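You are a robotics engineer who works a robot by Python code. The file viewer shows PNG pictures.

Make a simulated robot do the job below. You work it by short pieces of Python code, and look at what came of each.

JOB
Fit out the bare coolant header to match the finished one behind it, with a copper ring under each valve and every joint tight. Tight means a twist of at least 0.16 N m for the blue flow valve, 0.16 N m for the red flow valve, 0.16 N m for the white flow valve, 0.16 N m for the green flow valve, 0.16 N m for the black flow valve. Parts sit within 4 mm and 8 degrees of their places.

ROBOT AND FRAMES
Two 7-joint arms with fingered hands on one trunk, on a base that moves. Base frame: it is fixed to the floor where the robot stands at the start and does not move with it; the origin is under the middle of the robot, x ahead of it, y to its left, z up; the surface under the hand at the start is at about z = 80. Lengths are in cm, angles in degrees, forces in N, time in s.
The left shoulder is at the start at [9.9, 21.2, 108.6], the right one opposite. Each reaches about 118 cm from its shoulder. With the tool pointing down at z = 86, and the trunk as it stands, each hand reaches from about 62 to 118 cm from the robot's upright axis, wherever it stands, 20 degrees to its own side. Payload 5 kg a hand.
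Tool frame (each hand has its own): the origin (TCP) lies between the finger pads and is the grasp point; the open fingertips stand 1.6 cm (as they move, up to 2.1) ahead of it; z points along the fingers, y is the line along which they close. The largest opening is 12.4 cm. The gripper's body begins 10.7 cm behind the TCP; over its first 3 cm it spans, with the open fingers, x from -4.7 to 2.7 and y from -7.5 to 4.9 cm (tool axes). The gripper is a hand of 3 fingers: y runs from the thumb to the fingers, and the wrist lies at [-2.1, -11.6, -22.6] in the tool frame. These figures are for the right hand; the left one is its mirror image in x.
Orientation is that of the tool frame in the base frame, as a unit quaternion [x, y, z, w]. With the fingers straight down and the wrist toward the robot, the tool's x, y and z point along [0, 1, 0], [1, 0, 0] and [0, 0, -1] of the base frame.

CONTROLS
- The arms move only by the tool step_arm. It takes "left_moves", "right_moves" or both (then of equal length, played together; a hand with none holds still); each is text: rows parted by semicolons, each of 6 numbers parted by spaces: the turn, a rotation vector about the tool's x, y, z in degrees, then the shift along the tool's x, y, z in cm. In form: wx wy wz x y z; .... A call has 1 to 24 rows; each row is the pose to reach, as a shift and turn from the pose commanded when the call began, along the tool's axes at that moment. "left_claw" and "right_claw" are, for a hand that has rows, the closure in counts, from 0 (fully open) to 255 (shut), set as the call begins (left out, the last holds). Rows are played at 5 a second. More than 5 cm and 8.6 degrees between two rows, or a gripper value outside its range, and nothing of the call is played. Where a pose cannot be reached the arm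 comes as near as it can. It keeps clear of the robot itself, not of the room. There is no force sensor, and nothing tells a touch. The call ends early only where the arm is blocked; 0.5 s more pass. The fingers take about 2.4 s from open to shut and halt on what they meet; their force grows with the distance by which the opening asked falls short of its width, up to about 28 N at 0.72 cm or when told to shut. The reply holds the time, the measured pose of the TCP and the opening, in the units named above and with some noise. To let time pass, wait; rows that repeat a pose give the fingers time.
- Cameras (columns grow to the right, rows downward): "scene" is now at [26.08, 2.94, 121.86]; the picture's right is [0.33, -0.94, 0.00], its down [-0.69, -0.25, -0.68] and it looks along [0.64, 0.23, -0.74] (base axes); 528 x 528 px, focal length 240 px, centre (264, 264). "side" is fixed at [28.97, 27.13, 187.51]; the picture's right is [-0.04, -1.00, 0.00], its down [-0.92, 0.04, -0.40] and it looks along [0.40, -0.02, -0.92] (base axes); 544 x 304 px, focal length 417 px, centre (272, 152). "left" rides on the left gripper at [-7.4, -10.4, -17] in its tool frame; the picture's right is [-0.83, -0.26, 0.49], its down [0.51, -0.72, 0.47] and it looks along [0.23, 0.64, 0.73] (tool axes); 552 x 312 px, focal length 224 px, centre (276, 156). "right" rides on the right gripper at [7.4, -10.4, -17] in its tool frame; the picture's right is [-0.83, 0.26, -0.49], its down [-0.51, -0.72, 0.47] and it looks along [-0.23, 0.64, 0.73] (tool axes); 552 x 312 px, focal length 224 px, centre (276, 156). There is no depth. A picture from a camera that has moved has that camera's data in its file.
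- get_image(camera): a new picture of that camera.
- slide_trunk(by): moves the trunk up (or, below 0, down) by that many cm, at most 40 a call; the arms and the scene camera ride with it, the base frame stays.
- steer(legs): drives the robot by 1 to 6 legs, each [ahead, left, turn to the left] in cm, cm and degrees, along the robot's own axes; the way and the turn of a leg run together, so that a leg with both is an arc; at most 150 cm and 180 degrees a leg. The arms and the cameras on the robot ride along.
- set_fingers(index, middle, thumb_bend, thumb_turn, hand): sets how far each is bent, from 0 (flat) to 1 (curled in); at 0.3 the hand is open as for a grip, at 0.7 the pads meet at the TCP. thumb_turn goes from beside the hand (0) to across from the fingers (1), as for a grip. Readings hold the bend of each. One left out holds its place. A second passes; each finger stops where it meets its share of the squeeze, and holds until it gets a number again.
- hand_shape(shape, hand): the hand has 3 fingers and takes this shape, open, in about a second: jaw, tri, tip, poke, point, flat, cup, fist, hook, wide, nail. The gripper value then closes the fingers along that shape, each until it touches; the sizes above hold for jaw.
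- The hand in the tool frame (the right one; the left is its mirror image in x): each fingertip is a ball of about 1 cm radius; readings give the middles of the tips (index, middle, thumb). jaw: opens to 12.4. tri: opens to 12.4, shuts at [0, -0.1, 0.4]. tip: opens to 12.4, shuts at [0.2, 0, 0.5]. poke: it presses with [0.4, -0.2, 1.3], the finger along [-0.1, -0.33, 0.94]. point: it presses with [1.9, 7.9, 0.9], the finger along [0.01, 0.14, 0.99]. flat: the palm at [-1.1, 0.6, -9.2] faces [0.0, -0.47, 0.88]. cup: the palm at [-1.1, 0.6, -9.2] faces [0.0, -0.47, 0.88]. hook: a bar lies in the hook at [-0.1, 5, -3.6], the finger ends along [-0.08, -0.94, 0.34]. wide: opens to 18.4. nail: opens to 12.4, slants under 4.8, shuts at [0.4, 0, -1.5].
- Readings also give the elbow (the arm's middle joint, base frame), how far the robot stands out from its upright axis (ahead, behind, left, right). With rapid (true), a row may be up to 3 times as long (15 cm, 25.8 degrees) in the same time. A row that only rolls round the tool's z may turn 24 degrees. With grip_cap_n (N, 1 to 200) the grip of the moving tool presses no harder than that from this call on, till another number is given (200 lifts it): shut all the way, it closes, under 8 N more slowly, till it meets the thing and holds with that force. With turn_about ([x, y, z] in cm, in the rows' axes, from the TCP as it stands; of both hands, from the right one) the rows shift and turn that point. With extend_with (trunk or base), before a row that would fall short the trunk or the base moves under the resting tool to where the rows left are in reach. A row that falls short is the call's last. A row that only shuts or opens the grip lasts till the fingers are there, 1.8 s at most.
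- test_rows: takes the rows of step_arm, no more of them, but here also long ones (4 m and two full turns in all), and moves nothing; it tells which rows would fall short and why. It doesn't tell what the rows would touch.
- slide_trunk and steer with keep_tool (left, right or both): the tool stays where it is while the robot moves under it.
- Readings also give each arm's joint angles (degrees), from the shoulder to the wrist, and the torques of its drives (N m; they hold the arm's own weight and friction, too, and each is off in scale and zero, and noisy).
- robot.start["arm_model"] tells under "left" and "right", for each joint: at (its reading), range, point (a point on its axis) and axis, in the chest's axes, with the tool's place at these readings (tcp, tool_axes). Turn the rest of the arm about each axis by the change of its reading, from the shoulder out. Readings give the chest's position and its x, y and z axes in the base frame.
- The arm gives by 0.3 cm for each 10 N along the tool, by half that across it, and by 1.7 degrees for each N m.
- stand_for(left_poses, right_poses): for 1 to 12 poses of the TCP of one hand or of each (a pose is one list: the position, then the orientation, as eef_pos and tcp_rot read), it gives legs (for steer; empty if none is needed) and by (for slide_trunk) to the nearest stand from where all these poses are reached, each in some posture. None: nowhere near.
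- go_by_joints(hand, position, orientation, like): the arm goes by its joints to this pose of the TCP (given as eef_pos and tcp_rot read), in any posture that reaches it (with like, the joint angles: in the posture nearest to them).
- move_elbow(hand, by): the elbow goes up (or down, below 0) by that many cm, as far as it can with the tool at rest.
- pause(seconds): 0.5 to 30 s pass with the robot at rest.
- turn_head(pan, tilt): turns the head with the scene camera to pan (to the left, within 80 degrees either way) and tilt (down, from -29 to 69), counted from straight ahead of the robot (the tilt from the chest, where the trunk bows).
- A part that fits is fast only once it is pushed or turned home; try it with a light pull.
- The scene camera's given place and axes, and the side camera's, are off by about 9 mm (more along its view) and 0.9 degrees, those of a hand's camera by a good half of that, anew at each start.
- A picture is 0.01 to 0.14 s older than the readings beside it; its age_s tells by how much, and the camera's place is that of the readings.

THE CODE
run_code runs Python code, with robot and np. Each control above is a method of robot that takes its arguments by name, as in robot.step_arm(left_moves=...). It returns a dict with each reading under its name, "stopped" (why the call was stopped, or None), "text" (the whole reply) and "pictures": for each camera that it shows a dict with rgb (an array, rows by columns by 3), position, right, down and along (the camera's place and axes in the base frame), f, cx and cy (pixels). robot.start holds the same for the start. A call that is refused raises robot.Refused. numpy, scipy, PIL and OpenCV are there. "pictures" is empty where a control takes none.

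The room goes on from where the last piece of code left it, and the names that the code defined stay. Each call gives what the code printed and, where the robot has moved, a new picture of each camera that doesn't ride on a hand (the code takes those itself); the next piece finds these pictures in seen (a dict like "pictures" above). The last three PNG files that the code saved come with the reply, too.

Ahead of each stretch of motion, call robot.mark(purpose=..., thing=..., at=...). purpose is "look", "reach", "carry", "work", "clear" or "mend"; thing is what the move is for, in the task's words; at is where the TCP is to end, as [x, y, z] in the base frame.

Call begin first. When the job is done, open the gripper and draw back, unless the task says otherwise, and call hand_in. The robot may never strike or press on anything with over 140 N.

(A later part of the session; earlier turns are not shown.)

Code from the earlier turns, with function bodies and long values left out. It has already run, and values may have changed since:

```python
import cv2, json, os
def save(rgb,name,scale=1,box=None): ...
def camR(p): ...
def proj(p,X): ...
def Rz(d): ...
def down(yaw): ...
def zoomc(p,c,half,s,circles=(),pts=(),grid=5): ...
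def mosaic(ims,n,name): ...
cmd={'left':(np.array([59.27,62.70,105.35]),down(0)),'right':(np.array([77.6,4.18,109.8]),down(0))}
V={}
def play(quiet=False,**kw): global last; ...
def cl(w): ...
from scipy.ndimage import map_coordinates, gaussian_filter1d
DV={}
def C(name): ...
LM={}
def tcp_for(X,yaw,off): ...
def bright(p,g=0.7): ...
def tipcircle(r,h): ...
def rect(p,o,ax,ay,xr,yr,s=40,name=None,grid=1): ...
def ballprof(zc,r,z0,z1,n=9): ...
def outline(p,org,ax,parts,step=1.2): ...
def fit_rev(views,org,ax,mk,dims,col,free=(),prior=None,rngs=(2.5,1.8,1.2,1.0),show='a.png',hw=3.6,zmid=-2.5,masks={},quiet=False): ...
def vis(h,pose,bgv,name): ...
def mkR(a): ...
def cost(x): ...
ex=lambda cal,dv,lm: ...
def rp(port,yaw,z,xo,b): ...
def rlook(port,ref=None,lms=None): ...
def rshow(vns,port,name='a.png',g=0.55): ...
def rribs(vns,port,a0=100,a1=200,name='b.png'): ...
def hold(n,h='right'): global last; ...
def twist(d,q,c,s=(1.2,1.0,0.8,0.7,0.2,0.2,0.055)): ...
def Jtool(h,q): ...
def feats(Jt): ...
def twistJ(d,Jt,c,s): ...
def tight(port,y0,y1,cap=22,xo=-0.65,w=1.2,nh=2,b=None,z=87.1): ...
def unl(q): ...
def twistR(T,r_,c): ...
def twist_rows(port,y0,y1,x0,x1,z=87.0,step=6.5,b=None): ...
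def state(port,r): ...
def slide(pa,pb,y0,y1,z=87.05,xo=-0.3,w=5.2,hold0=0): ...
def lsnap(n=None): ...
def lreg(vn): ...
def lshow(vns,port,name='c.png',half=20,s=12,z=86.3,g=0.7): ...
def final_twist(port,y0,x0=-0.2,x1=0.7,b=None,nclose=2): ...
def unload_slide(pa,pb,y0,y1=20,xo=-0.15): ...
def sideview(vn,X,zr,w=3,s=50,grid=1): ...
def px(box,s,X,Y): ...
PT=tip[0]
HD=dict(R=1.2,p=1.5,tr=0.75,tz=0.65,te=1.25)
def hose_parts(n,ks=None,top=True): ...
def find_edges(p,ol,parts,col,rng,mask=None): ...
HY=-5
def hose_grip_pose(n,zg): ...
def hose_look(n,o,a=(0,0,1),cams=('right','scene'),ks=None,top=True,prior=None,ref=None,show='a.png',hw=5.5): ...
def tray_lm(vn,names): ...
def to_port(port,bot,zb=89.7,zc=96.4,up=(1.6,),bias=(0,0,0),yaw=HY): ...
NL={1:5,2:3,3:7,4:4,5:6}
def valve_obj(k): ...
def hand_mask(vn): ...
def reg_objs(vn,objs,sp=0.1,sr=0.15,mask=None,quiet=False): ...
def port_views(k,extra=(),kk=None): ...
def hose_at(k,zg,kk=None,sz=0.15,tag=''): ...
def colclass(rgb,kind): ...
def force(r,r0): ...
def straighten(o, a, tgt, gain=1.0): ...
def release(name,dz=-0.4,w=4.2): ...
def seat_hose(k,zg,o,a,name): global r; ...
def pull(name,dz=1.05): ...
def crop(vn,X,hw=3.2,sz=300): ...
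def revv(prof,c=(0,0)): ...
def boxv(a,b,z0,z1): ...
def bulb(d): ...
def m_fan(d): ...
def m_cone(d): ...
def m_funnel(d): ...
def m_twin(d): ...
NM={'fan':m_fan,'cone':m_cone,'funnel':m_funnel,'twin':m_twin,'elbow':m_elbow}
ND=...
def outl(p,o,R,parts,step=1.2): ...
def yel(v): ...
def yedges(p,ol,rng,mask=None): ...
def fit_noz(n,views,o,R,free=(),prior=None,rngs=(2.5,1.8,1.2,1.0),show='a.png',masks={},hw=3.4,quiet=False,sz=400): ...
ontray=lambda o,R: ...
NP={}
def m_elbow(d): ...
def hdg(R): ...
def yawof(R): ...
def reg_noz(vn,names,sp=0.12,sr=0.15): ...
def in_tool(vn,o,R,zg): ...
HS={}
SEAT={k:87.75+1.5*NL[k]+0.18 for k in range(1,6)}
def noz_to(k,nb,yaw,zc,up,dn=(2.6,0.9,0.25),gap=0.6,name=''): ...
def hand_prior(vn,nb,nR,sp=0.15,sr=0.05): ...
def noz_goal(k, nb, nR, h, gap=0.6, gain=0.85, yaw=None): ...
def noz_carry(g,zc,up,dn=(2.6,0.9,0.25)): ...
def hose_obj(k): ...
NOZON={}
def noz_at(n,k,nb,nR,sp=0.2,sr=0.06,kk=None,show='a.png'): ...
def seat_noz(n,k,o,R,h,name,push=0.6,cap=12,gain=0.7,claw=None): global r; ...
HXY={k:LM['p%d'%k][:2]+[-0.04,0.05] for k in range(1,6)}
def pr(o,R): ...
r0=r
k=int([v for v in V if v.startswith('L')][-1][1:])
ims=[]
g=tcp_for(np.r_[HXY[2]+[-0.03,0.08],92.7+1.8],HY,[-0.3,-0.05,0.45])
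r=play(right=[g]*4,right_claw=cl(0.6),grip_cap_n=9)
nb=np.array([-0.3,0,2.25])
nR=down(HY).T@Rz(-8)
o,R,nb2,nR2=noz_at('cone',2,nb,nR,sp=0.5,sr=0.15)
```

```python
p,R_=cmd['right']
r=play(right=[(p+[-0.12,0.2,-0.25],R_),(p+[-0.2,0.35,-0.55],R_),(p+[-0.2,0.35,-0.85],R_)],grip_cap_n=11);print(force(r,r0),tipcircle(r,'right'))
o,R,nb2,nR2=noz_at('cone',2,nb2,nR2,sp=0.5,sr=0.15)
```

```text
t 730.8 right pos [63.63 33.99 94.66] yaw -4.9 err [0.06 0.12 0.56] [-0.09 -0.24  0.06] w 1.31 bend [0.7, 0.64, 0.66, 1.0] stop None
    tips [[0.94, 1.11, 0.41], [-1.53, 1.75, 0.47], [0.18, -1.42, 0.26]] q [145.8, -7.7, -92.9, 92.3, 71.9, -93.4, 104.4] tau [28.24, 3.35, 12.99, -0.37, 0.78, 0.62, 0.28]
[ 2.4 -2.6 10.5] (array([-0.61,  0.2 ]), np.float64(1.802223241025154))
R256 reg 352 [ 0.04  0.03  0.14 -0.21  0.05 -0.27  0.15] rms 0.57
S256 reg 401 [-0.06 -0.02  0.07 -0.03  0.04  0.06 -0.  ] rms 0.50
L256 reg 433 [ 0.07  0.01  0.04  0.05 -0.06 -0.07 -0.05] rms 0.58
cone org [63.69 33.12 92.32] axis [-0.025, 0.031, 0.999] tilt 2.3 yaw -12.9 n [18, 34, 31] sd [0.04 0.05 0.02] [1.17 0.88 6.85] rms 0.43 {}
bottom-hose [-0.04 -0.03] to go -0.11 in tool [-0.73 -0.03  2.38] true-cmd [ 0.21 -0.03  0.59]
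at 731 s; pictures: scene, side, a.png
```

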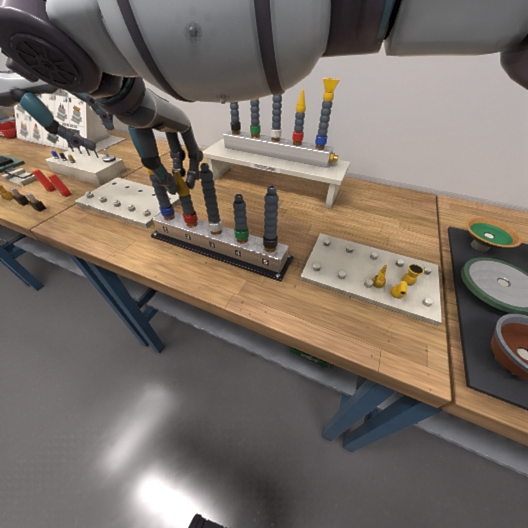

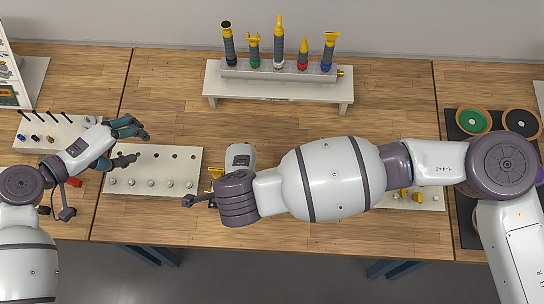

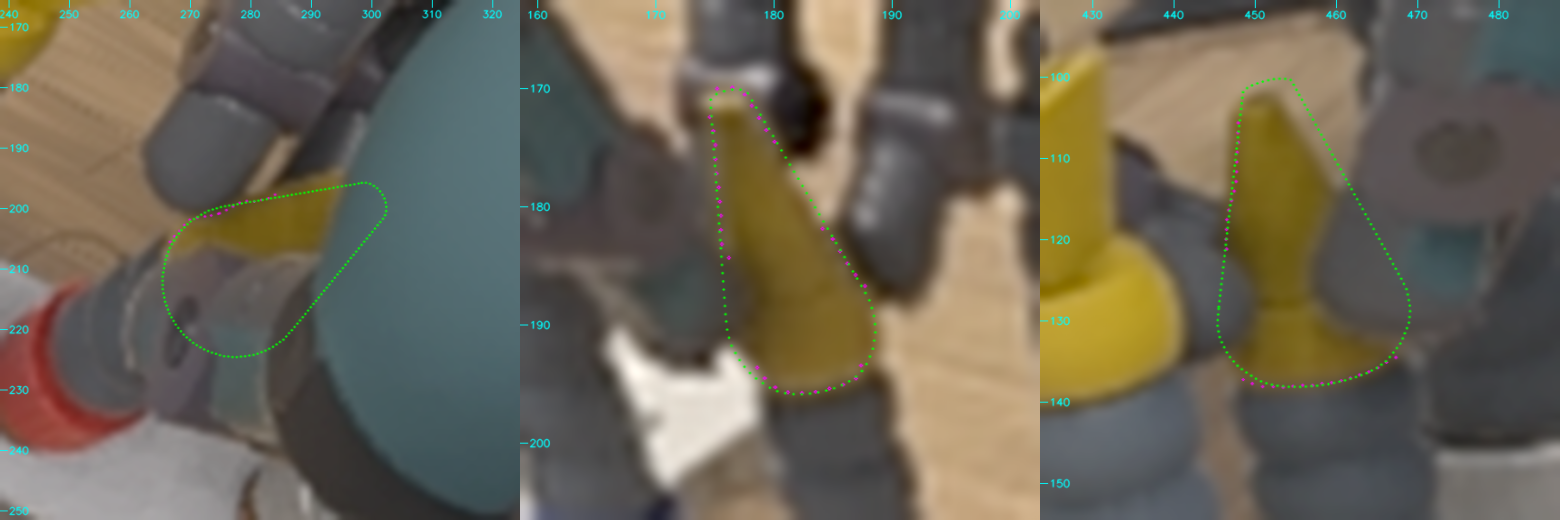

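```python
p,R_=cmd['right']
g=tcp_for(np.r_[HXY[2]+[-0.12,0.0],92.4+0.65],HY,[-0.3,-0.05,0.45]);print(g[0],p)
robot.mark(purpose='mend',thing='cone nozzle: take it by its base to try it',at=np.round(g[0],1).tolist())
q=np.r_[g[0][:2],p[2]+0.35]
r=play(right=[(q,R_),(q,R_),(q,R_),((q+g[0])/2,R_),g],right_claw=cl(3.5),grip_cap_n=14);print(force(r,r0))
o,R,nb2,nR2=noz_at('cone',2,np.array([-0.3,0,1.2]),nR2,sp=0.6,sr=0.15)
```

```text
[63.68 33.44 93.5 ] [63.57 33.87 94.1 ]
t 732.3 right pos [63.48 33.52 93.54] yaw -5.0 err [-0.2   0.08  0.04] [ 0.08  0.08 -0.03] w 3.51 bend [0.58, 0.59, 0.59, 1.0] stop None
    tips [[0.85, 2.96, 0.52], [-1.62, 2.76, 0.49], [-0.04, -2.87, 0.4]] q [145.0, -7.1, -93.3, 93.3, 71.4, -93.2, 104.9] tau [34.67, 8.93, 15.99, -2.51, -0.98, 0.08, 0.11]
[1.  0.6 1.2]
R257 reg 310 [ 0.09 -0.04  0.04 -0.03  0.06 -0.1   0.18] rms 0.58
S257 reg 371 [-0.05  0.    0.05 -0.03  0.03  0.03 -0.03] rms 0.48
L257 reg 381 [ 0.06  0.06  0.04  0.05  0.07 -0.05  0.03] rms 0.57
cone org [63.77 33.13 92.31] axis [-0.053, 0.005, 0.999] tilt 3.0 yaw -16.5 n [13, 29, 55] sd [0.02 0.03 0.02] [1.2  0.55 4.49] rms 0.41 {}
bottom-hose [ 0.05 -0.02] to go -0.12 in tool [-0.3   0.14  1.39] true-cmd [-0.02 -0.    0.2 ]
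at 732 s; pictures: scene, side, a.png
```

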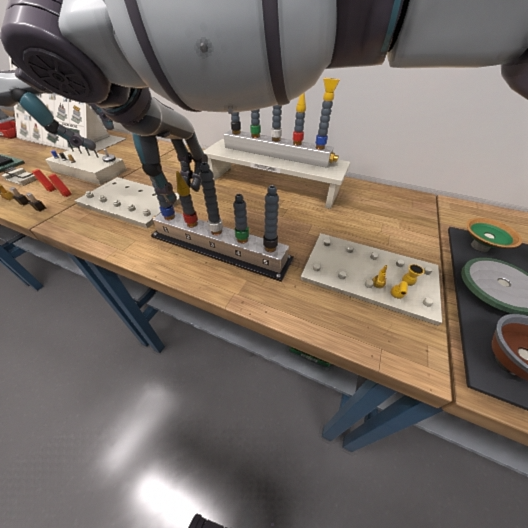

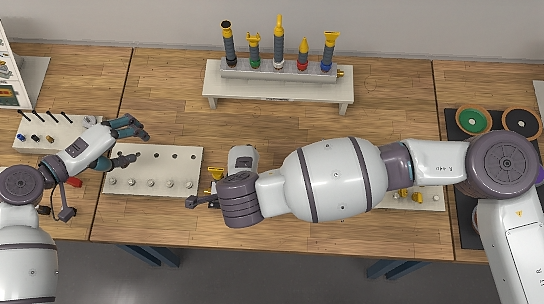

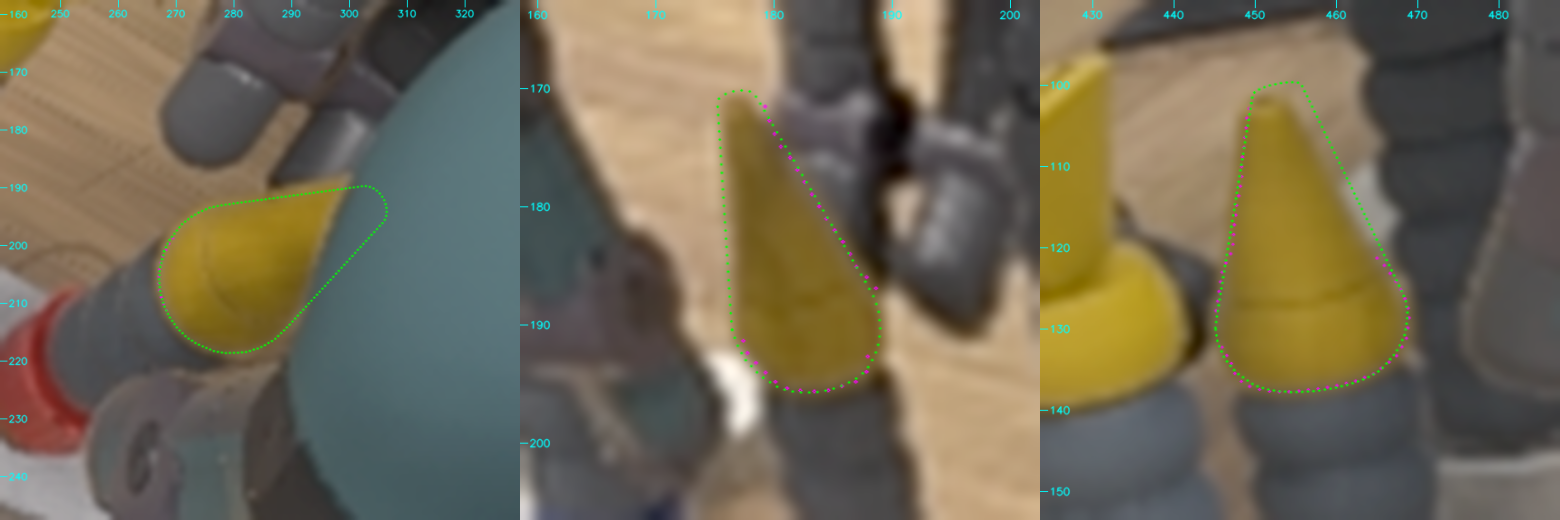

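```python
p,R_=cmd['right'];p1=p+[0.1,0,-0.3]
r=play(right=[(p1,R_)]*4,right_claw=cl(0.8),grip_cap_n=11);print(force(r,r0),tipcircle(r,'right'))
r=pull('cone nozzle',0.65)
o,R,nb2,nR2=noz_at('cone',2,np.array([-0.3,0,1.2]),down(HY).T@Rz(-16),sp=0.6,sr=0.15)
```

```text
t 733.5 right pos [63.63 33.39 93.23] yaw -5.0 err [-0.15 -0.05  0.03] [ 0.08  0.08 -0.03] w 1.46 bend [0.65, 0.65, 0.65, 1.0] stop None
    tips [[0.88, 1.64, 0.48], [-1.63, 1.64, 0.48], [-0.01, -1.79, 0.41]] q [144.8, -7.1, -93.5, 93.3, 71.1, -93.0, 105.0] tau [36.0, 7.73, 16.89, -1.55, -0.94, -0.1, 0.19]
[ 0.5 -0.6 -1. ] (array([-0.37,  0.14]), np.float64(1.959470209007335))
t 734.4 right pos [63.77 33.38 93.54] yaw -5.0 err [-0.01 -0.06 -0.31] [ 0.08  0.08 -0.03] w 1.42 bend [0.66, 0.65, 0.65, 1.0] stop None
    tips [[0.88, 1.64, 0.48], [-1.44, 1.78, 0.57], [0.07, -1.83, 0.42]] q [144.9, -7.0, -93.1, 93.3, 71.3, -93.2, 104.8] tau [39.86, 10.49, 19.14, -2.97, -1.4, -0.7, 0.23]
[-1.2 -0.8 -7.2]
R258 reg 332 [ 0.01 -0.06  0.1  -0.07  0.08 -0.22  0.22] rms 0.57
S258 reg 383 [-0.06 -0.01  0.05  0.01  0.03  0.02 -0.05] rms 0.50
L258 reg 401 [ 0.05  0.05 -0.07  0.13  0.02 -0.1   0.01] rms 0.59
cone org [63.65 33.23 92.33] axis [0.054, -0.021, 0.998] tilt 3.3 yaw -14.6 n [11, 24, 38] sd [0.04 0.04 0.03] [1.23 0.94 2.95] rms 0.50 {}
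bottom-hose [-0.07  0.08] to go -0.10 in tool [-0.22 -0.15  1.32] true-cmd [ 0.04 -0.01 -0.2 ]
at 734 s; pictures: scene, side, a.png
```

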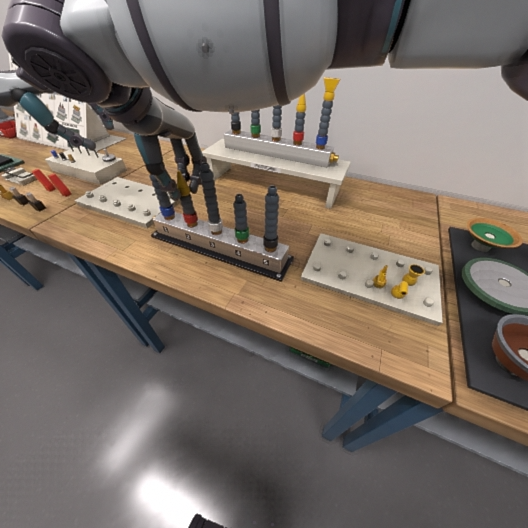

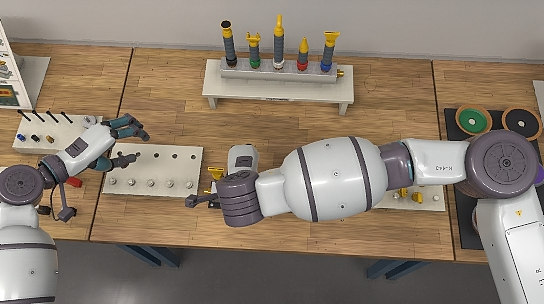

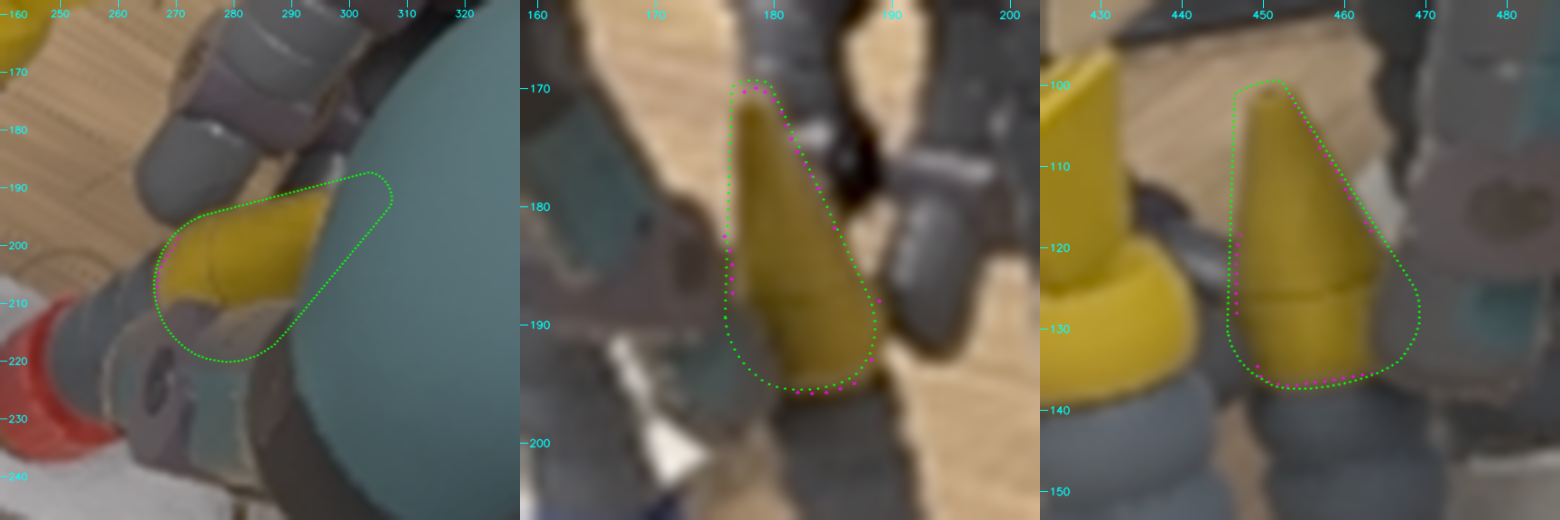

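```python
NOZON[2]=('cone',o,R)
_,of,Rf=NOZON[1]
ims=[]
for vs in (['R251','R254','R255','S247','L247'],['R257','R256','L257','S254'],['R252','R253','L254','S249']):
    for v in vs:
        if v not in DV: reg_objs(v,[valve_obj(j) for j in range(1,6)]+[hose_obj(j) for j in range(1,6)])
    fit_noz('fan',vs,of,Rf,show=None,rngs=(1.8,1.2,1.0));ims+=fit_noz.ims[:4]
mosaic(ims,4,'a.png')
print(C('L254')['position'],C('S254')['position'])
```

```text
S247 reg 424 [-0.    0.02  0.04 -0.03  0.05  0.03  0.01] rms 0.49
L247 reg 503 [-0.01  0.    0.09  0.17  0.01 -0.06  0.13] rms 0.57
fan org [64.25 39.53 95.51] axis [0.048, -0.026, 0.998] tilt 3.1 yaw 84.8 n [118, 114, 97, 43, 97] sd [0.01 0.01 0.01] [0.17 0.12 0.25] rms 0.62 {}
fan org [64.26 39.51 95.51] axis [0.061, -0.02, 0.998] tilt 3.7 yaw 84.1 n [108, 115, 88, 15] sd [0.01 0.01 0.01] [0.18 0.17 0.38] rms 0.63 {}
fan org [64.26 39.53 95.48] axis [0.051, -0.025, 0.998] tilt 3.3 yaw 84.6 n [125, 113, 91, 43] sd [0.01 0.01 0.01] [0.18 0.13 0.24] rms 0.60 {}
[ 52.69  66.11 108.6 ] [ 27.71   3.13 117.91]
at 734 s; pictures: a.png
```

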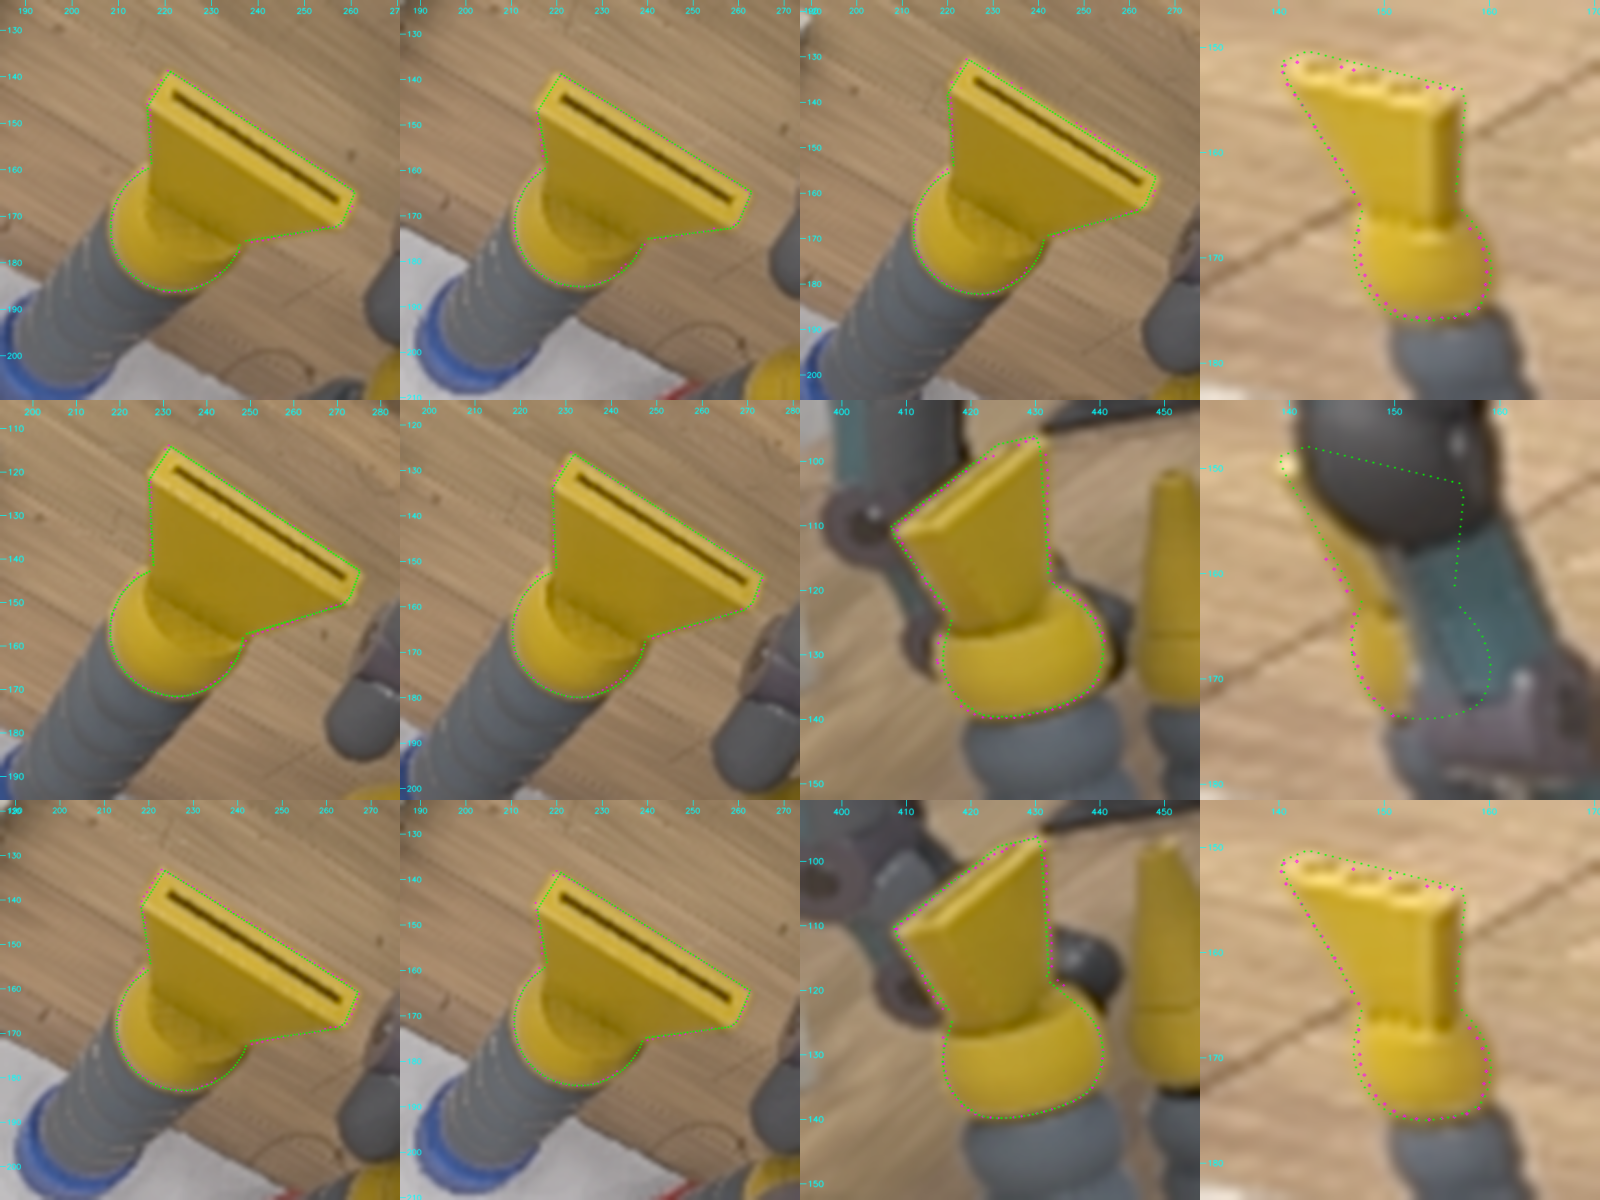

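```python
def junction(vn,k,zr,w=1.6,s=100):
    p=bright(C(vn),0.7);X=np.r_[HXY[k],0];d=X[:2]-p['position'][:2];d/=np.linalg.norm(d);ax=np.array([d[1],-d[0],0])
    return rect(p,X-0.94*np.r_[d,0]+[0,0,87.75+1.5*NL[k]],ax,[0,0,-1],(-w,w),(-zr[1],-zr[0]),s=s,grid=0.5)
ims=[junction('L257',1,(-3.4,2)),junction('L257',2,(-3.4,2)),junction('L254',2,(-3.4,2)),junction('S247',1,(-3.4,2)),junction('S257',2,(-3.4,2)),junction('S254',2,(-3.4,2))]
mosaic(ims,6,'a.png')
```

```text
at 734 s; pictures: a.png
```

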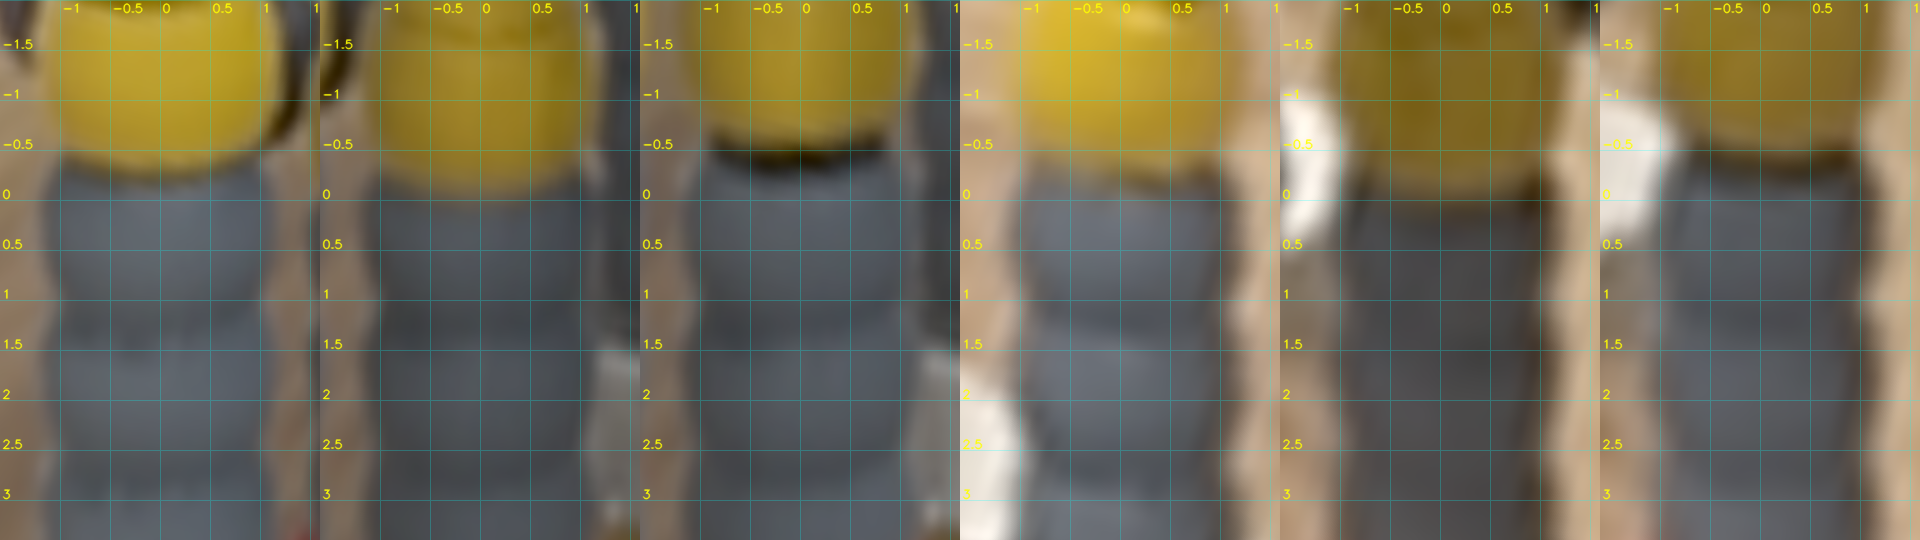

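```python
def yedges(p,ol,rng,mask=None):
    im=p['rgb'].astype(np.float32);ss=np.arange(-rng-3,rng+3.01,0.1);res=[]
    if not ol: return res
    Q=np.array([o[4] for o in ol])[:,None]+ss[None,:,None]*np.array([o[5] for o in ol])[:,None]
    v=np.stack([map_coordinates(im[...,c],[Q[...,1],Q[...,0]],order=3,mode='nearest',prefilter=False) for c in range(3)],-1)
    g=np.linalg.norm(gaussian_filter1d(v,3,axis=1,order=1,mode='nearest'),axis=2)*10;y=yel(v);H,W=im.shape[:2]
    for o,gg,yy in zip(ol,g,y):
        if mask is not None and mask(o[4]): continue
        if not(3<o[4][0]<W-4 and 3<o[4][1]<H-4): continue
        best=None
        for j in range(30,len(ss)-30):
            if gg[j]>=gg[j-1] and gg[j]>gg[j+1] and gg[j]>10 and yy[j-18]>0.21 and yy[j+22]<0.2 and yy[j-18]-yy[j+22]>0.07:
                sc=gg[j]*np.exp(-0.5*(ss[j]/rng)**2)
                if best is None or sc>best[0]: best=(sc,ss[j],gg[j])
        if best: res.append((o,o[4]+o[5]*best[1],min(1,best[2]/25)))
    return res
def bulb2(d): return revv(ballprof(d['bz'],d['br'],0,1.5,7))
def rbox(a,b,z0,z1,c): return np.array([[sx*x,sy*y,z] for sx in(-1,1) for sy in(-1,1) for x,y,z in[(a-c,b,z0+c),(a,b-c,z0+c),(a-c,b,z1-c),(a,b-c,z1-c),(a-c,b-c,z0),(a-c,b-c,z1)]])
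def m_twin(d): return [bulb2(d),revv([(1.5,d['nr']),(d['z0'],d['nr'])]),rbox(d['w'],d['t'],d['z0'],d['z1'],0.12)]+[revv([(d['z1'],d['r0']),(d['h'],d['r1'])],(s*d['px'],0)) for s in(-1,1)]
NM['twin']=m_twin;ND['twin'].update(z0=1.9,z1=2.55,r0=0.4,nr=0.65)
for v in['R231','R247','R240']: reg_noz(v,['cone','twin','elbow','funnel'] if v!='R247' else ['twin','elbow','funnel'])
ims=[]
for n,vs,fr in [('funnel',['R226','R210','R236','L135'],('h','tr','br','nr','nz')),('twin',['R226','R236','R247','L135','L137','R231'],('w','t','z0','z1','r0','r1','h','px','br','nr')),('elbow',['R226','R240','R247','R231','L135','R2'],('r','z','k','L','dz','br'))]:
    o_,R_,d=fit_noz(n,vs,*NP[n],free=fr,prior=lambda o,R:np.r_[(o[2]-(81.07 if n!='elbow' else 81.12))/0.04,R[:2,2]/0.01],show=None,rngs=(2,1.5,1.2,1.0));NP[n]=(o_,R_);ND[n]=d;ims+=fit_noz.ims
mosaic(ims,4,'a.png')
for vs in(['R257','S257','L257'],['R258','S258','L258']): fit_noz('cone',vs,*NOZON[2][1:],show=None,masks={vs[0]:hand_mask(vs[0])})
```

```text
R231 reg 121 [-0.21 -0.19  0.09  0.02  0.05  0.07] rms 0.66
R247 reg 137 [-0.11 -0.16  0.05 -0.07  0.01 -0.03] rms 0.57
R240 reg 180 [-0.1  -0.15  0.04 -0.14 -0.02  0.12] rms 0.57
funnel org [ 65.54 -13.56  81.03] axis [0.005, -0.004, 1.0] tilt 0.4 yaw -5.0 n [75, 61, 45, 51] sd [0.01 0.02 0.02] [0.33 0.25 2.76] rms 0.57 {'h': 3.86, 'tr': 1.36, 'br': 1.24, 'nr': 0.68, 'nz': 2.33}
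twin org [62.89 -7.94 81.03] axis [0.009, -0.004, 1.0] tilt 0.6 yaw -7.8 n [109, 100, 55, 65, 14, 55] sd [0.01 0.01 0.02] [0.22 0.18 0.21] rms 0.67 {'w': 1.75, 't': 0.56, 'z0': 1.8, 'z1': 2.6, 'r0': 0.39, 'r1': 0.3, 'h': 4.11, 'px': 1.17, 'br': 1.23, 'nr': 0.65}
elbow org [ 61.56 -11.39  81.1 ] axis [-0.007, 0.002, 1.0] tilt 0.4 yaw 175.5 n [84, 102, 93, 83, 72, 46] sd [0.01 0.01 0.01] [0.37 0.32 0.63] rms 0.54 {'r': 0.57, 'z': 3.32, 'k': 0.26, 'L': 2.33, 'dz': 0.06, 'br': 1.23}
cone org [63.81 33.11 92.2 ] axis [-0.025, 0.029, 0.999] tilt 2.2 yaw -28.3 n [12, 52, 77] sd [0.02 0.02 0.02] [0.63 0.38 3.88] rms 0.61 {}
cone org [63.75 33.15 92.24] axis [0.009, -0.028, 1.0] tilt 1.7 yaw 9.7 n [10, 38, 62] sd [0.03 0.03 0.02] [0.7  0.45 4.  ] rms 0.55 {}
at 734 s; pictures: a.png
```

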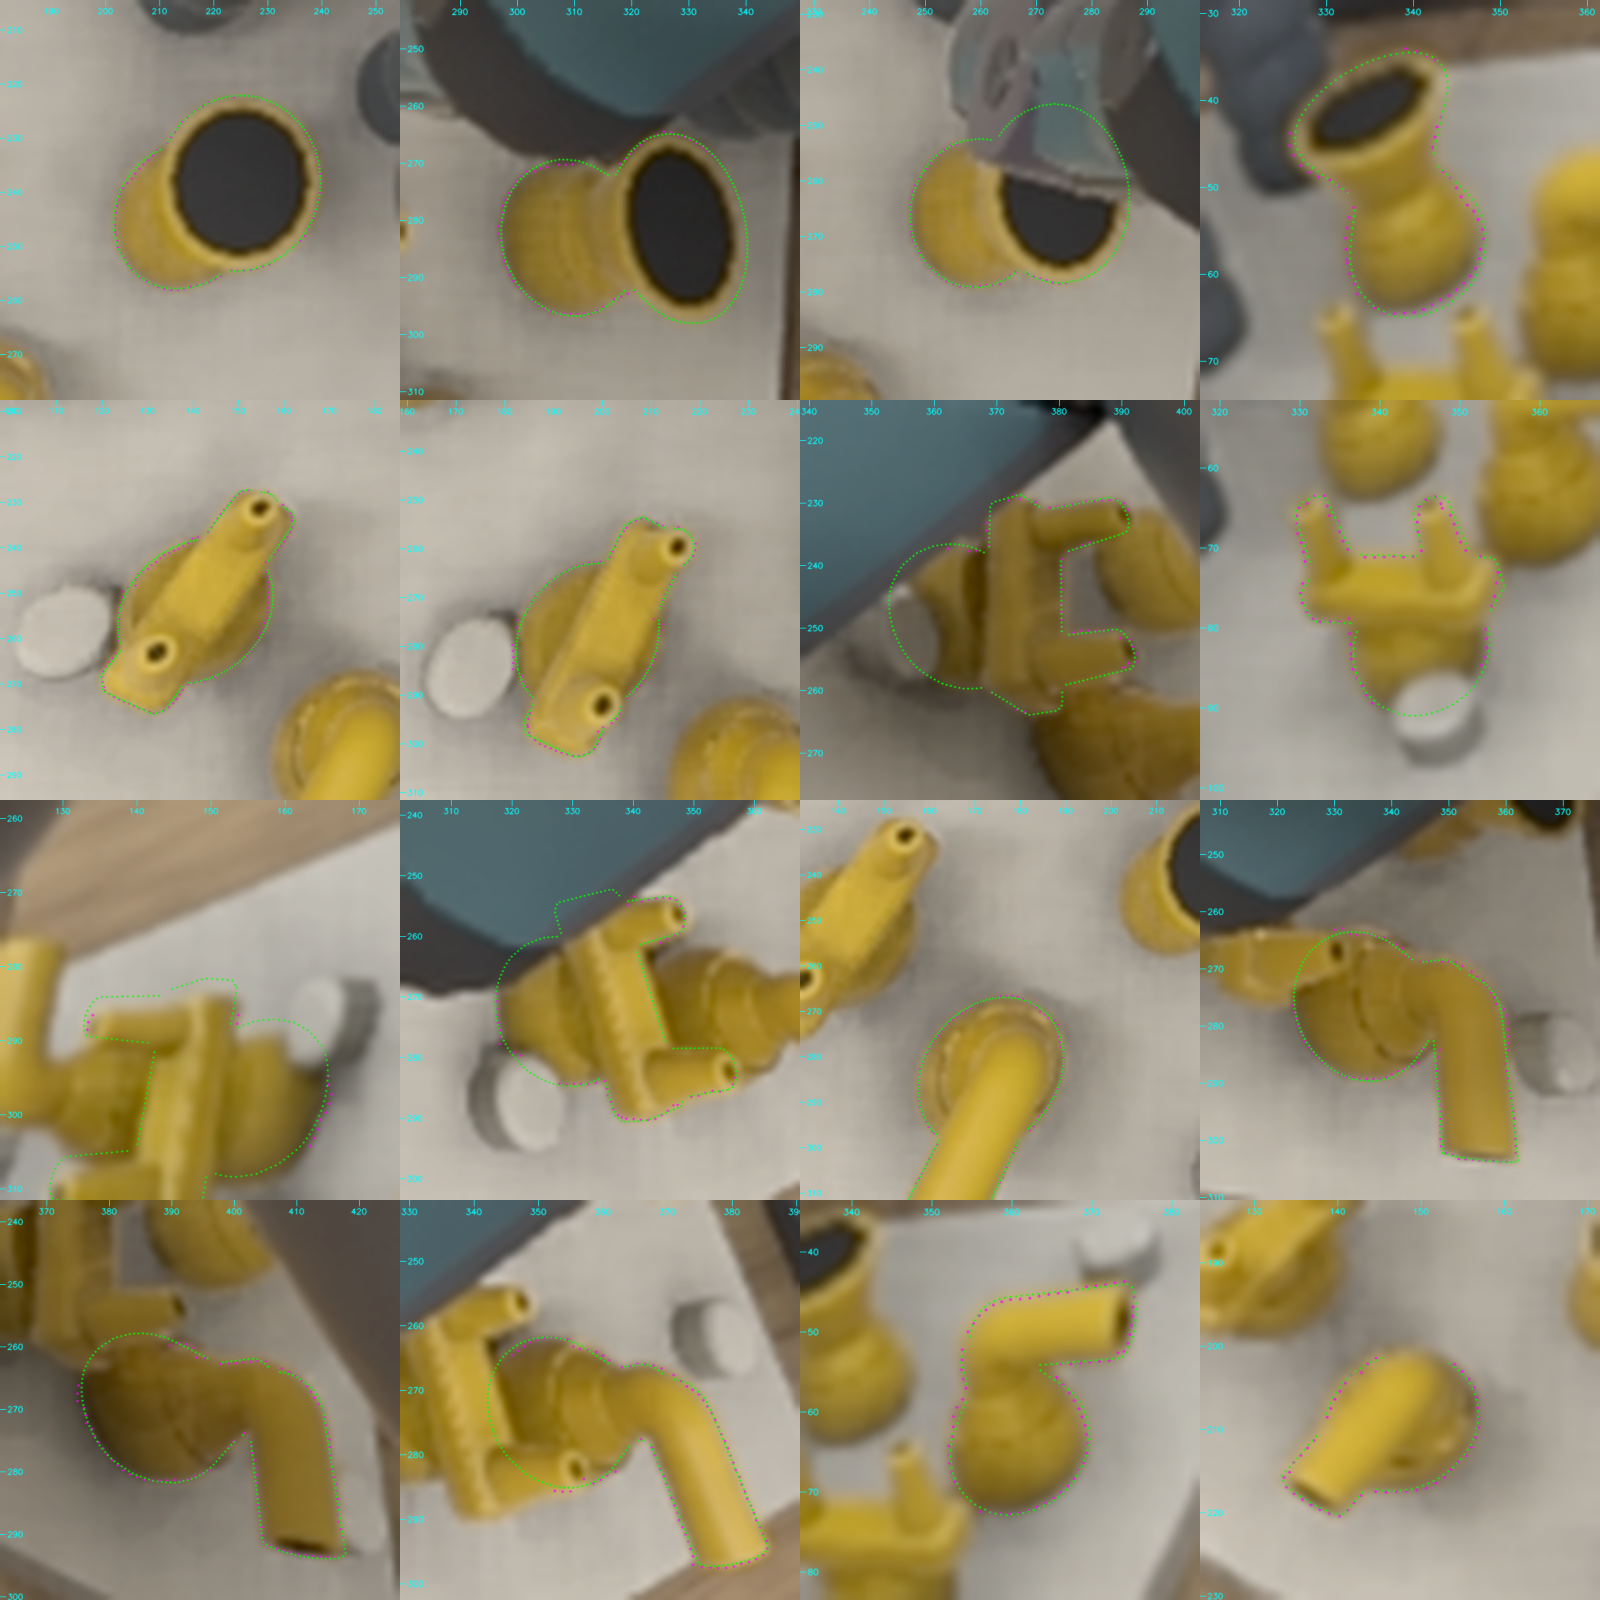

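```python
print({k:np.round(v,2).tolist() for k,v in LM.items()})
X=np.array([95.,24,100.]);good=[]
for vn in V:
    p=C(vn);u=proj(p,X);z=(X-p['position'])@camR(p)[:,2];H,W=p['rgb'].shape[:2]
    if z>3 and 5<u[0]<W-5 and 5<u[1]<H-5: good.append((round(float(p['f']/z),1),vn,np.round(u).tolist()))
print(sorted(good,reverse=True)[:30])
```

```text
{'p1': [64.32, 39.48, 84.52], 'p2': [63.76, 33.1, 84.52], 'p3': [63.21, 26.71, 84.52], 'p4': [62.65, 20.31, 84.52], 'p5': [62.09, 13.92, 84.52], 'r1': [68.8, 69.89, 82.58], 'r2': [68.35, 64.68, 82.58], 'r3': [67.9, 59.5, 82.58], 'r4': [67.44, 54.32, 82.58], 'r5': [66.98, 49.12, 82.58], 'q1': [64.36, 39.56, 84.77], 'q2': [63.77, 33.06, 84.77], 'q3': [63.14, 26.63, 84.79], 'sfr': [58.73, 11.02, 80.98], 'q4': [62.65, 20.37, 84.76], 'vgreen': [75.35, 48.36, 85.75], 'vblue': [75.85, 53.59, 85.74], 'vwhite': [76.26, 58.79, 85.74], 'vblack': [76.72, 63.97, 85.74], 'vred': [77.2, 69.19, 85.75], 'sfl': [61.54, 42.96, 80.92], 'sbl': [67.28, 42.39, 80.95], 'q5': [62.05, 13.9, 84.77], 'b1': [64.3, 39.5, 89.13], 'b2': [63.75, 33.11, 89.12], 'b3': [63.2, 26.7, 89.1], 'b4': [62.65, 20.31, 89.12], 'b5': [62.09, 13.92, 89.11], 'h3': [71.2, 3.4, 86.93], 'h4': [70.77, -1.78, 88.41], 'h5': [70.32, -6.91, 89.92], 'h6': [69.86, -12.09, 91.42], 'h7': [69.57, -17.24, 92.74], 'cone': [62.9, 4.11, 85.88], 'funnel': [65.58, -13.57, 84.84], 'g1': [62.41, -1.08, 82.08], 'g2': [61.96, -6.2, 82.08], 'g3': [61.11, -16.49, 82.01], 'twa': [64.09, -8.1, 85.22], 'twb': [61.73, -7.8, 85.22], 'knot': [58.76, -3.35, 80.07], 'cfl': [59.82, 6.65, 81.05], 'cfr': [57.68, -18.57, 81.22]}
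[(7.3, 'L22', [26.0, 131.0]), (7.3, 'L21', [26.0, 130.0]), (7.3, 'L135', [10.0, 177.0]), (7.1, 'L119', [38.0, 135.0]), (7.0, 'L19', [59.0, 93.0]), (7.0, 'L18', [59.0, 94.0]), (7.0, 'L118', [41.0, 136.0]), (6.9, 'R204', [509.0, 118.0]), (6.9, 'R198', [510.0, 116.0]), (6.9, 'L17', [59.0, 93.0]), (6.9, 'L117', [49.0, 137.0]), (6.8, 'R193', [479.0, 84.0]), (6.8, 'R187', [480.0, 84.0]), (6.8, 'R176', [453.0, 56.0]), (6.8, 'R172', [455.0, 58.0]), (6.8, 'R169', [455.0, 57.0]), (6.8, 'L101', [68.0, 99.0]), (6.7, 'R194', [423.0, 20.0]), (6.7, 'R189', [422.0, 19.0]), (6.7, 'R182', [449.0, 52.0]), (6.7, 'R165', [420.0, 19.0]), (6.7, 'L100', [73.0, 101.0]), (6.6, 'L99', [76.0, 105.0]), (6.6, 'L15', [90.0, 61.0]), (6.6, 'L14', [90.0, 60.0]), (6.6, 'L13', [89.0, 62.0]), (6.6, 'L10', [90.0, 61.0]), (6.5, 'R202', [414.0, 9.0]), (6.5, 'R200', [452.0, 47.0]), (6.5, 'R1', [171.0, 67.0])]
at 734 s; pictures: none, as the robot has not moved
```

```python
ims=[crop(v,[95,24,98.],20,700) for v in['L99','R1','R193','L15']]
mosaic(ims,2,'a.png')
for v in['L99','R1','R193','L15','L101','R204']: print(v,C(v)['position'],DV.get(v))
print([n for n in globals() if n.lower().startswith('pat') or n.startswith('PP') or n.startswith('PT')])
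```

```text
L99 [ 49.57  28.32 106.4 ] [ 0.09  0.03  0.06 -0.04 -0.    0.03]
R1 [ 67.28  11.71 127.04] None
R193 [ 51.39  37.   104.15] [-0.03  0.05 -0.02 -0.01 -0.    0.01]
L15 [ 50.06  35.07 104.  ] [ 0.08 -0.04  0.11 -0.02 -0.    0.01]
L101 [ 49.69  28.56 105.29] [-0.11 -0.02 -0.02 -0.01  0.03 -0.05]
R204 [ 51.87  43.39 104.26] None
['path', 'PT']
at 734 s; pictures: a.png
```

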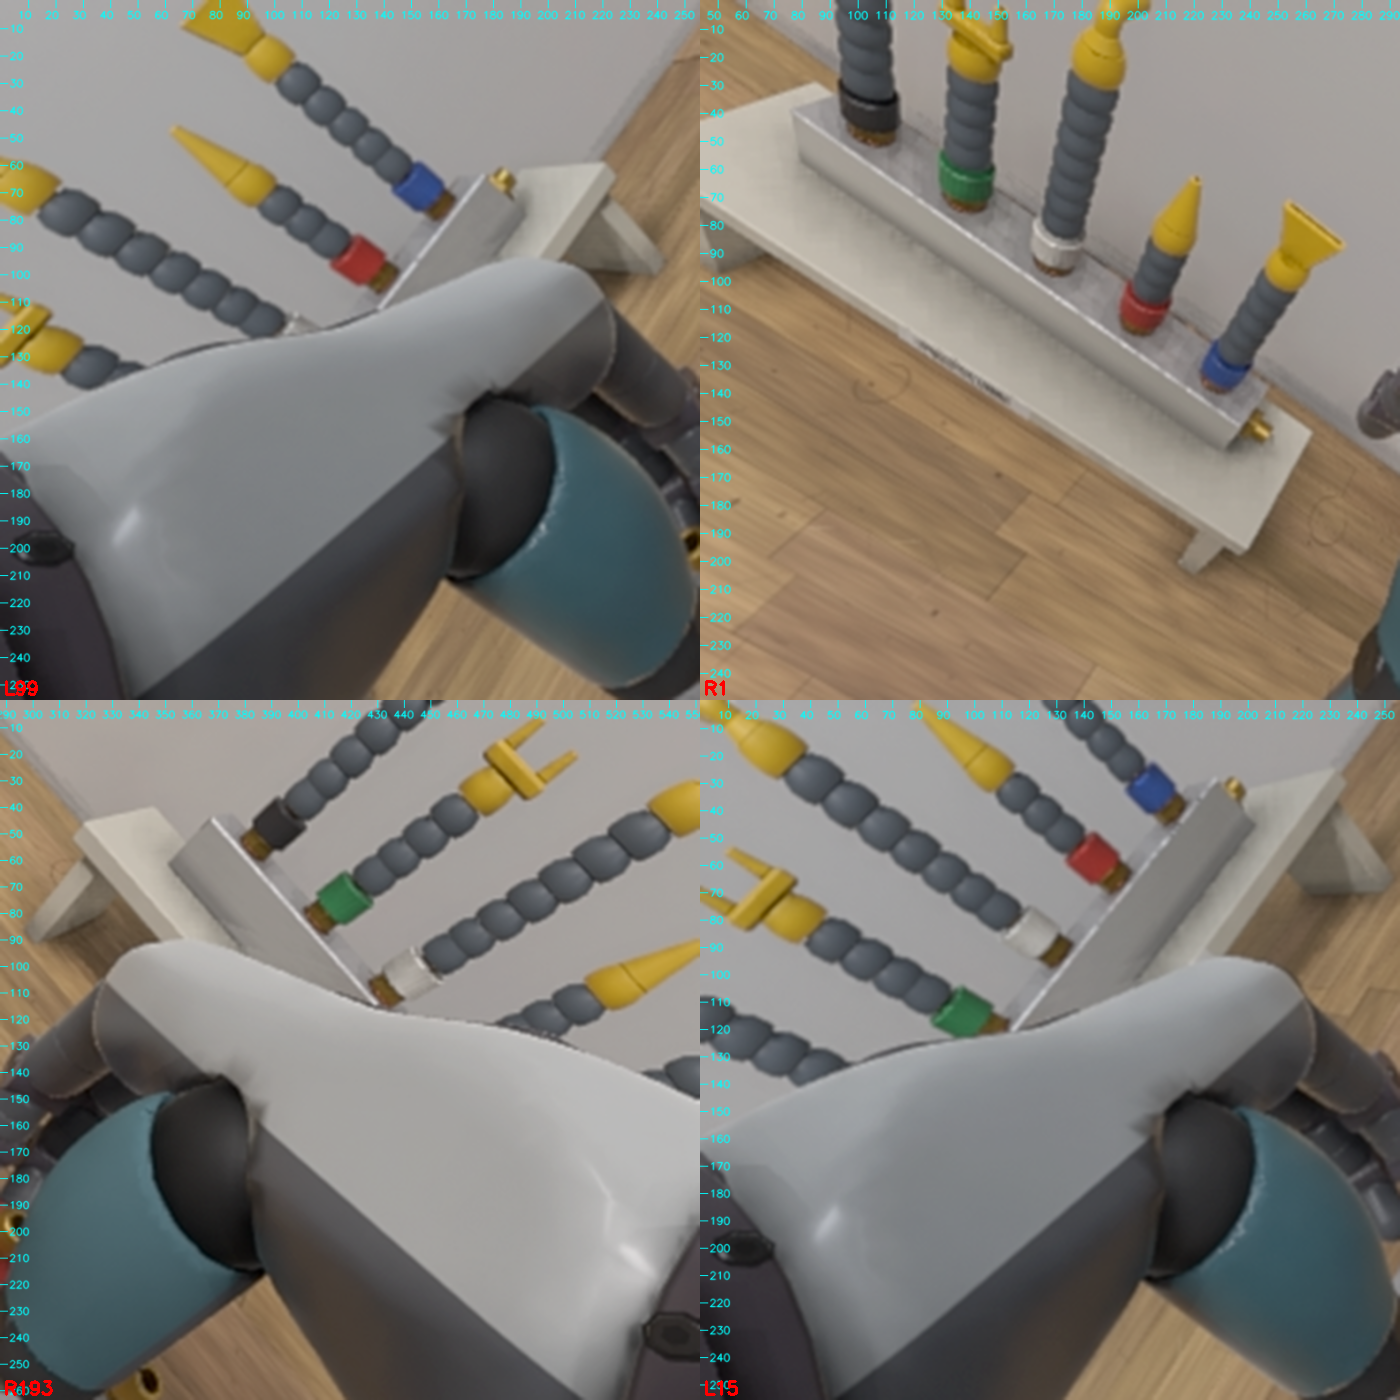

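```python
print(PT)
```

```text
[ 95.91  17.55 105.25]
at 734 s; pictures: none, as the robot has not moved
```

```python
tipc=np.array(PT)
ims=[];PATF={}
for kk,n,h0 in[(1,'fan',90),(2,'cone',0),(3,'elbow',0),(4,'twin',90),(5,'funnel',0)]:
    xy=tipc[:2]+(kk-2)*6.4*np.array([0.0,1.0]);z0=tipc[2]-4.8-0.18-4.5
    vs=['L99','L15','R193','R1','S247','S240']
    o_=np.r_[xy,z0]
    o_,a_,_=fit_rev(vs,o_,[0,0,1.],hose_parts(NL[kk],top=False),HD,'hose',show=None,prior=lambda o,a:a[:2]/0.002,rngs=(4,3,2,1.2,1.0),quiet=False)
    on,Rn,_=fit_noz(n,vs,o_+[0,0,1.5*NL[kk]+0.18],Rz(h0),prior=lambda o,R:np.r_[R[:2,2]/0.003,(o-o_)[:2]/0.03],show=None,rngs=(3,2,1.2,1.0),sz=260)
    ims+=fit_noz.ims;PATF[kk]=(o_,on,Rn);print(n,'gap %.2f'%(on[2]-o_[2]-1.5*NL[kk]))
mosaic(ims,6,'a.png')
d=PATF[5][0]-PATF[1][0];print('header heading',np.degrees(np.arctan2(d[1],d[0])),np.linalg.norm(d)/4)
```

```text
fit org [95.4  11.22 95.93] axis [0.001, 0.0, 1.0] tilt 0.1 n [102, 62, 16, 47, 53, 54] sd [0.02 0.01 0.01] [0.11 0.1 ] rms 0.56 {}
fan org [ 95.41  11.19 103.39] axis [0.0, -0.001, 1.0] tilt 0.0 yaw 82.6 n [54, 0, 0, 72, 42, 45] sd [0.02 0.01 0.01] [0.15 0.16 1.43] rms 0.67 {}
fan gap -0.04
fit org [95.97 17.59 95.97] axis [-0.001, 0.0, 1.0] tilt 0.0 n [74, 73, 60, 30, 32, 35] sd [0.02 0.01 0.01] [0.11 0.11] rms 0.58 {}
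cone org [ 96.01  17.56 100.37] axis [0.001, 0.0, 1.0] tilt 0.1 yaw 2.0 n [74, 67, 70, 60, 39, 38] sd [0.02 0.01 0.01] [0.14 0.16 2.2 ] rms 0.56 {}
cone gap -0.09
fit org [96.59 23.94 95.97] axis [0.001, 0.0, 1.0] tilt 0.1 n [169, 175, 181, 90, 83, 76] sd [0.01 0.01 0.01] [0.09 0.05] rms 0.65 {}
elbow org [ 96.66  23.91 106.54] axis [0.001, -0.001, 1.0] tilt 0.1 yaw -6.8 n [29, 59, 32, 62, 40, 40] sd [0.01 0.01 0.01] [0.16 0.17 0.66] rms 0.65 {}
elbow gap 0.07
fit org [97.22 30.29 95.97] axis [-0.0, 0.001, 1.0] tilt 0.0 n [43, 108, 100, 55, 38, 45] sd [0.02 0.01 0.01] [0.11 0.09] rms 0.64 {}
twin org [ 97.24  30.28 102.02] axis [0.001, -0.003, 1.0] tilt 0.2 yaw 84.7 n [54, 107, 115, 72, 34, 33] sd [0.01 0.01 0.01] [0.13 0.17 0.84] rms 0.68 {}
twin gap 0.05
fit org [97.84 36.64 95.98] axis [0.001, -0.001, 1.0] tilt 0.1 n [6, 73, 98, 47, 60, 64] sd [0.02 0.01 0.01] [0.11 0.09] rms 0.51 {}
funnel org [ 97.87  36.59 104.91] axis [0.001, -0.001, 1.0] tilt 0.1 yaw -7.8 n [0, 0, 0, 0, 36, 39] sd [0.03 0.02 0.03] [0.17 0.17 7.81] rms 0.53 {}
funnel gap -0.07
header heading 84.5100147394746 6.383906789772205
at 734 s; pictures: a.png
```

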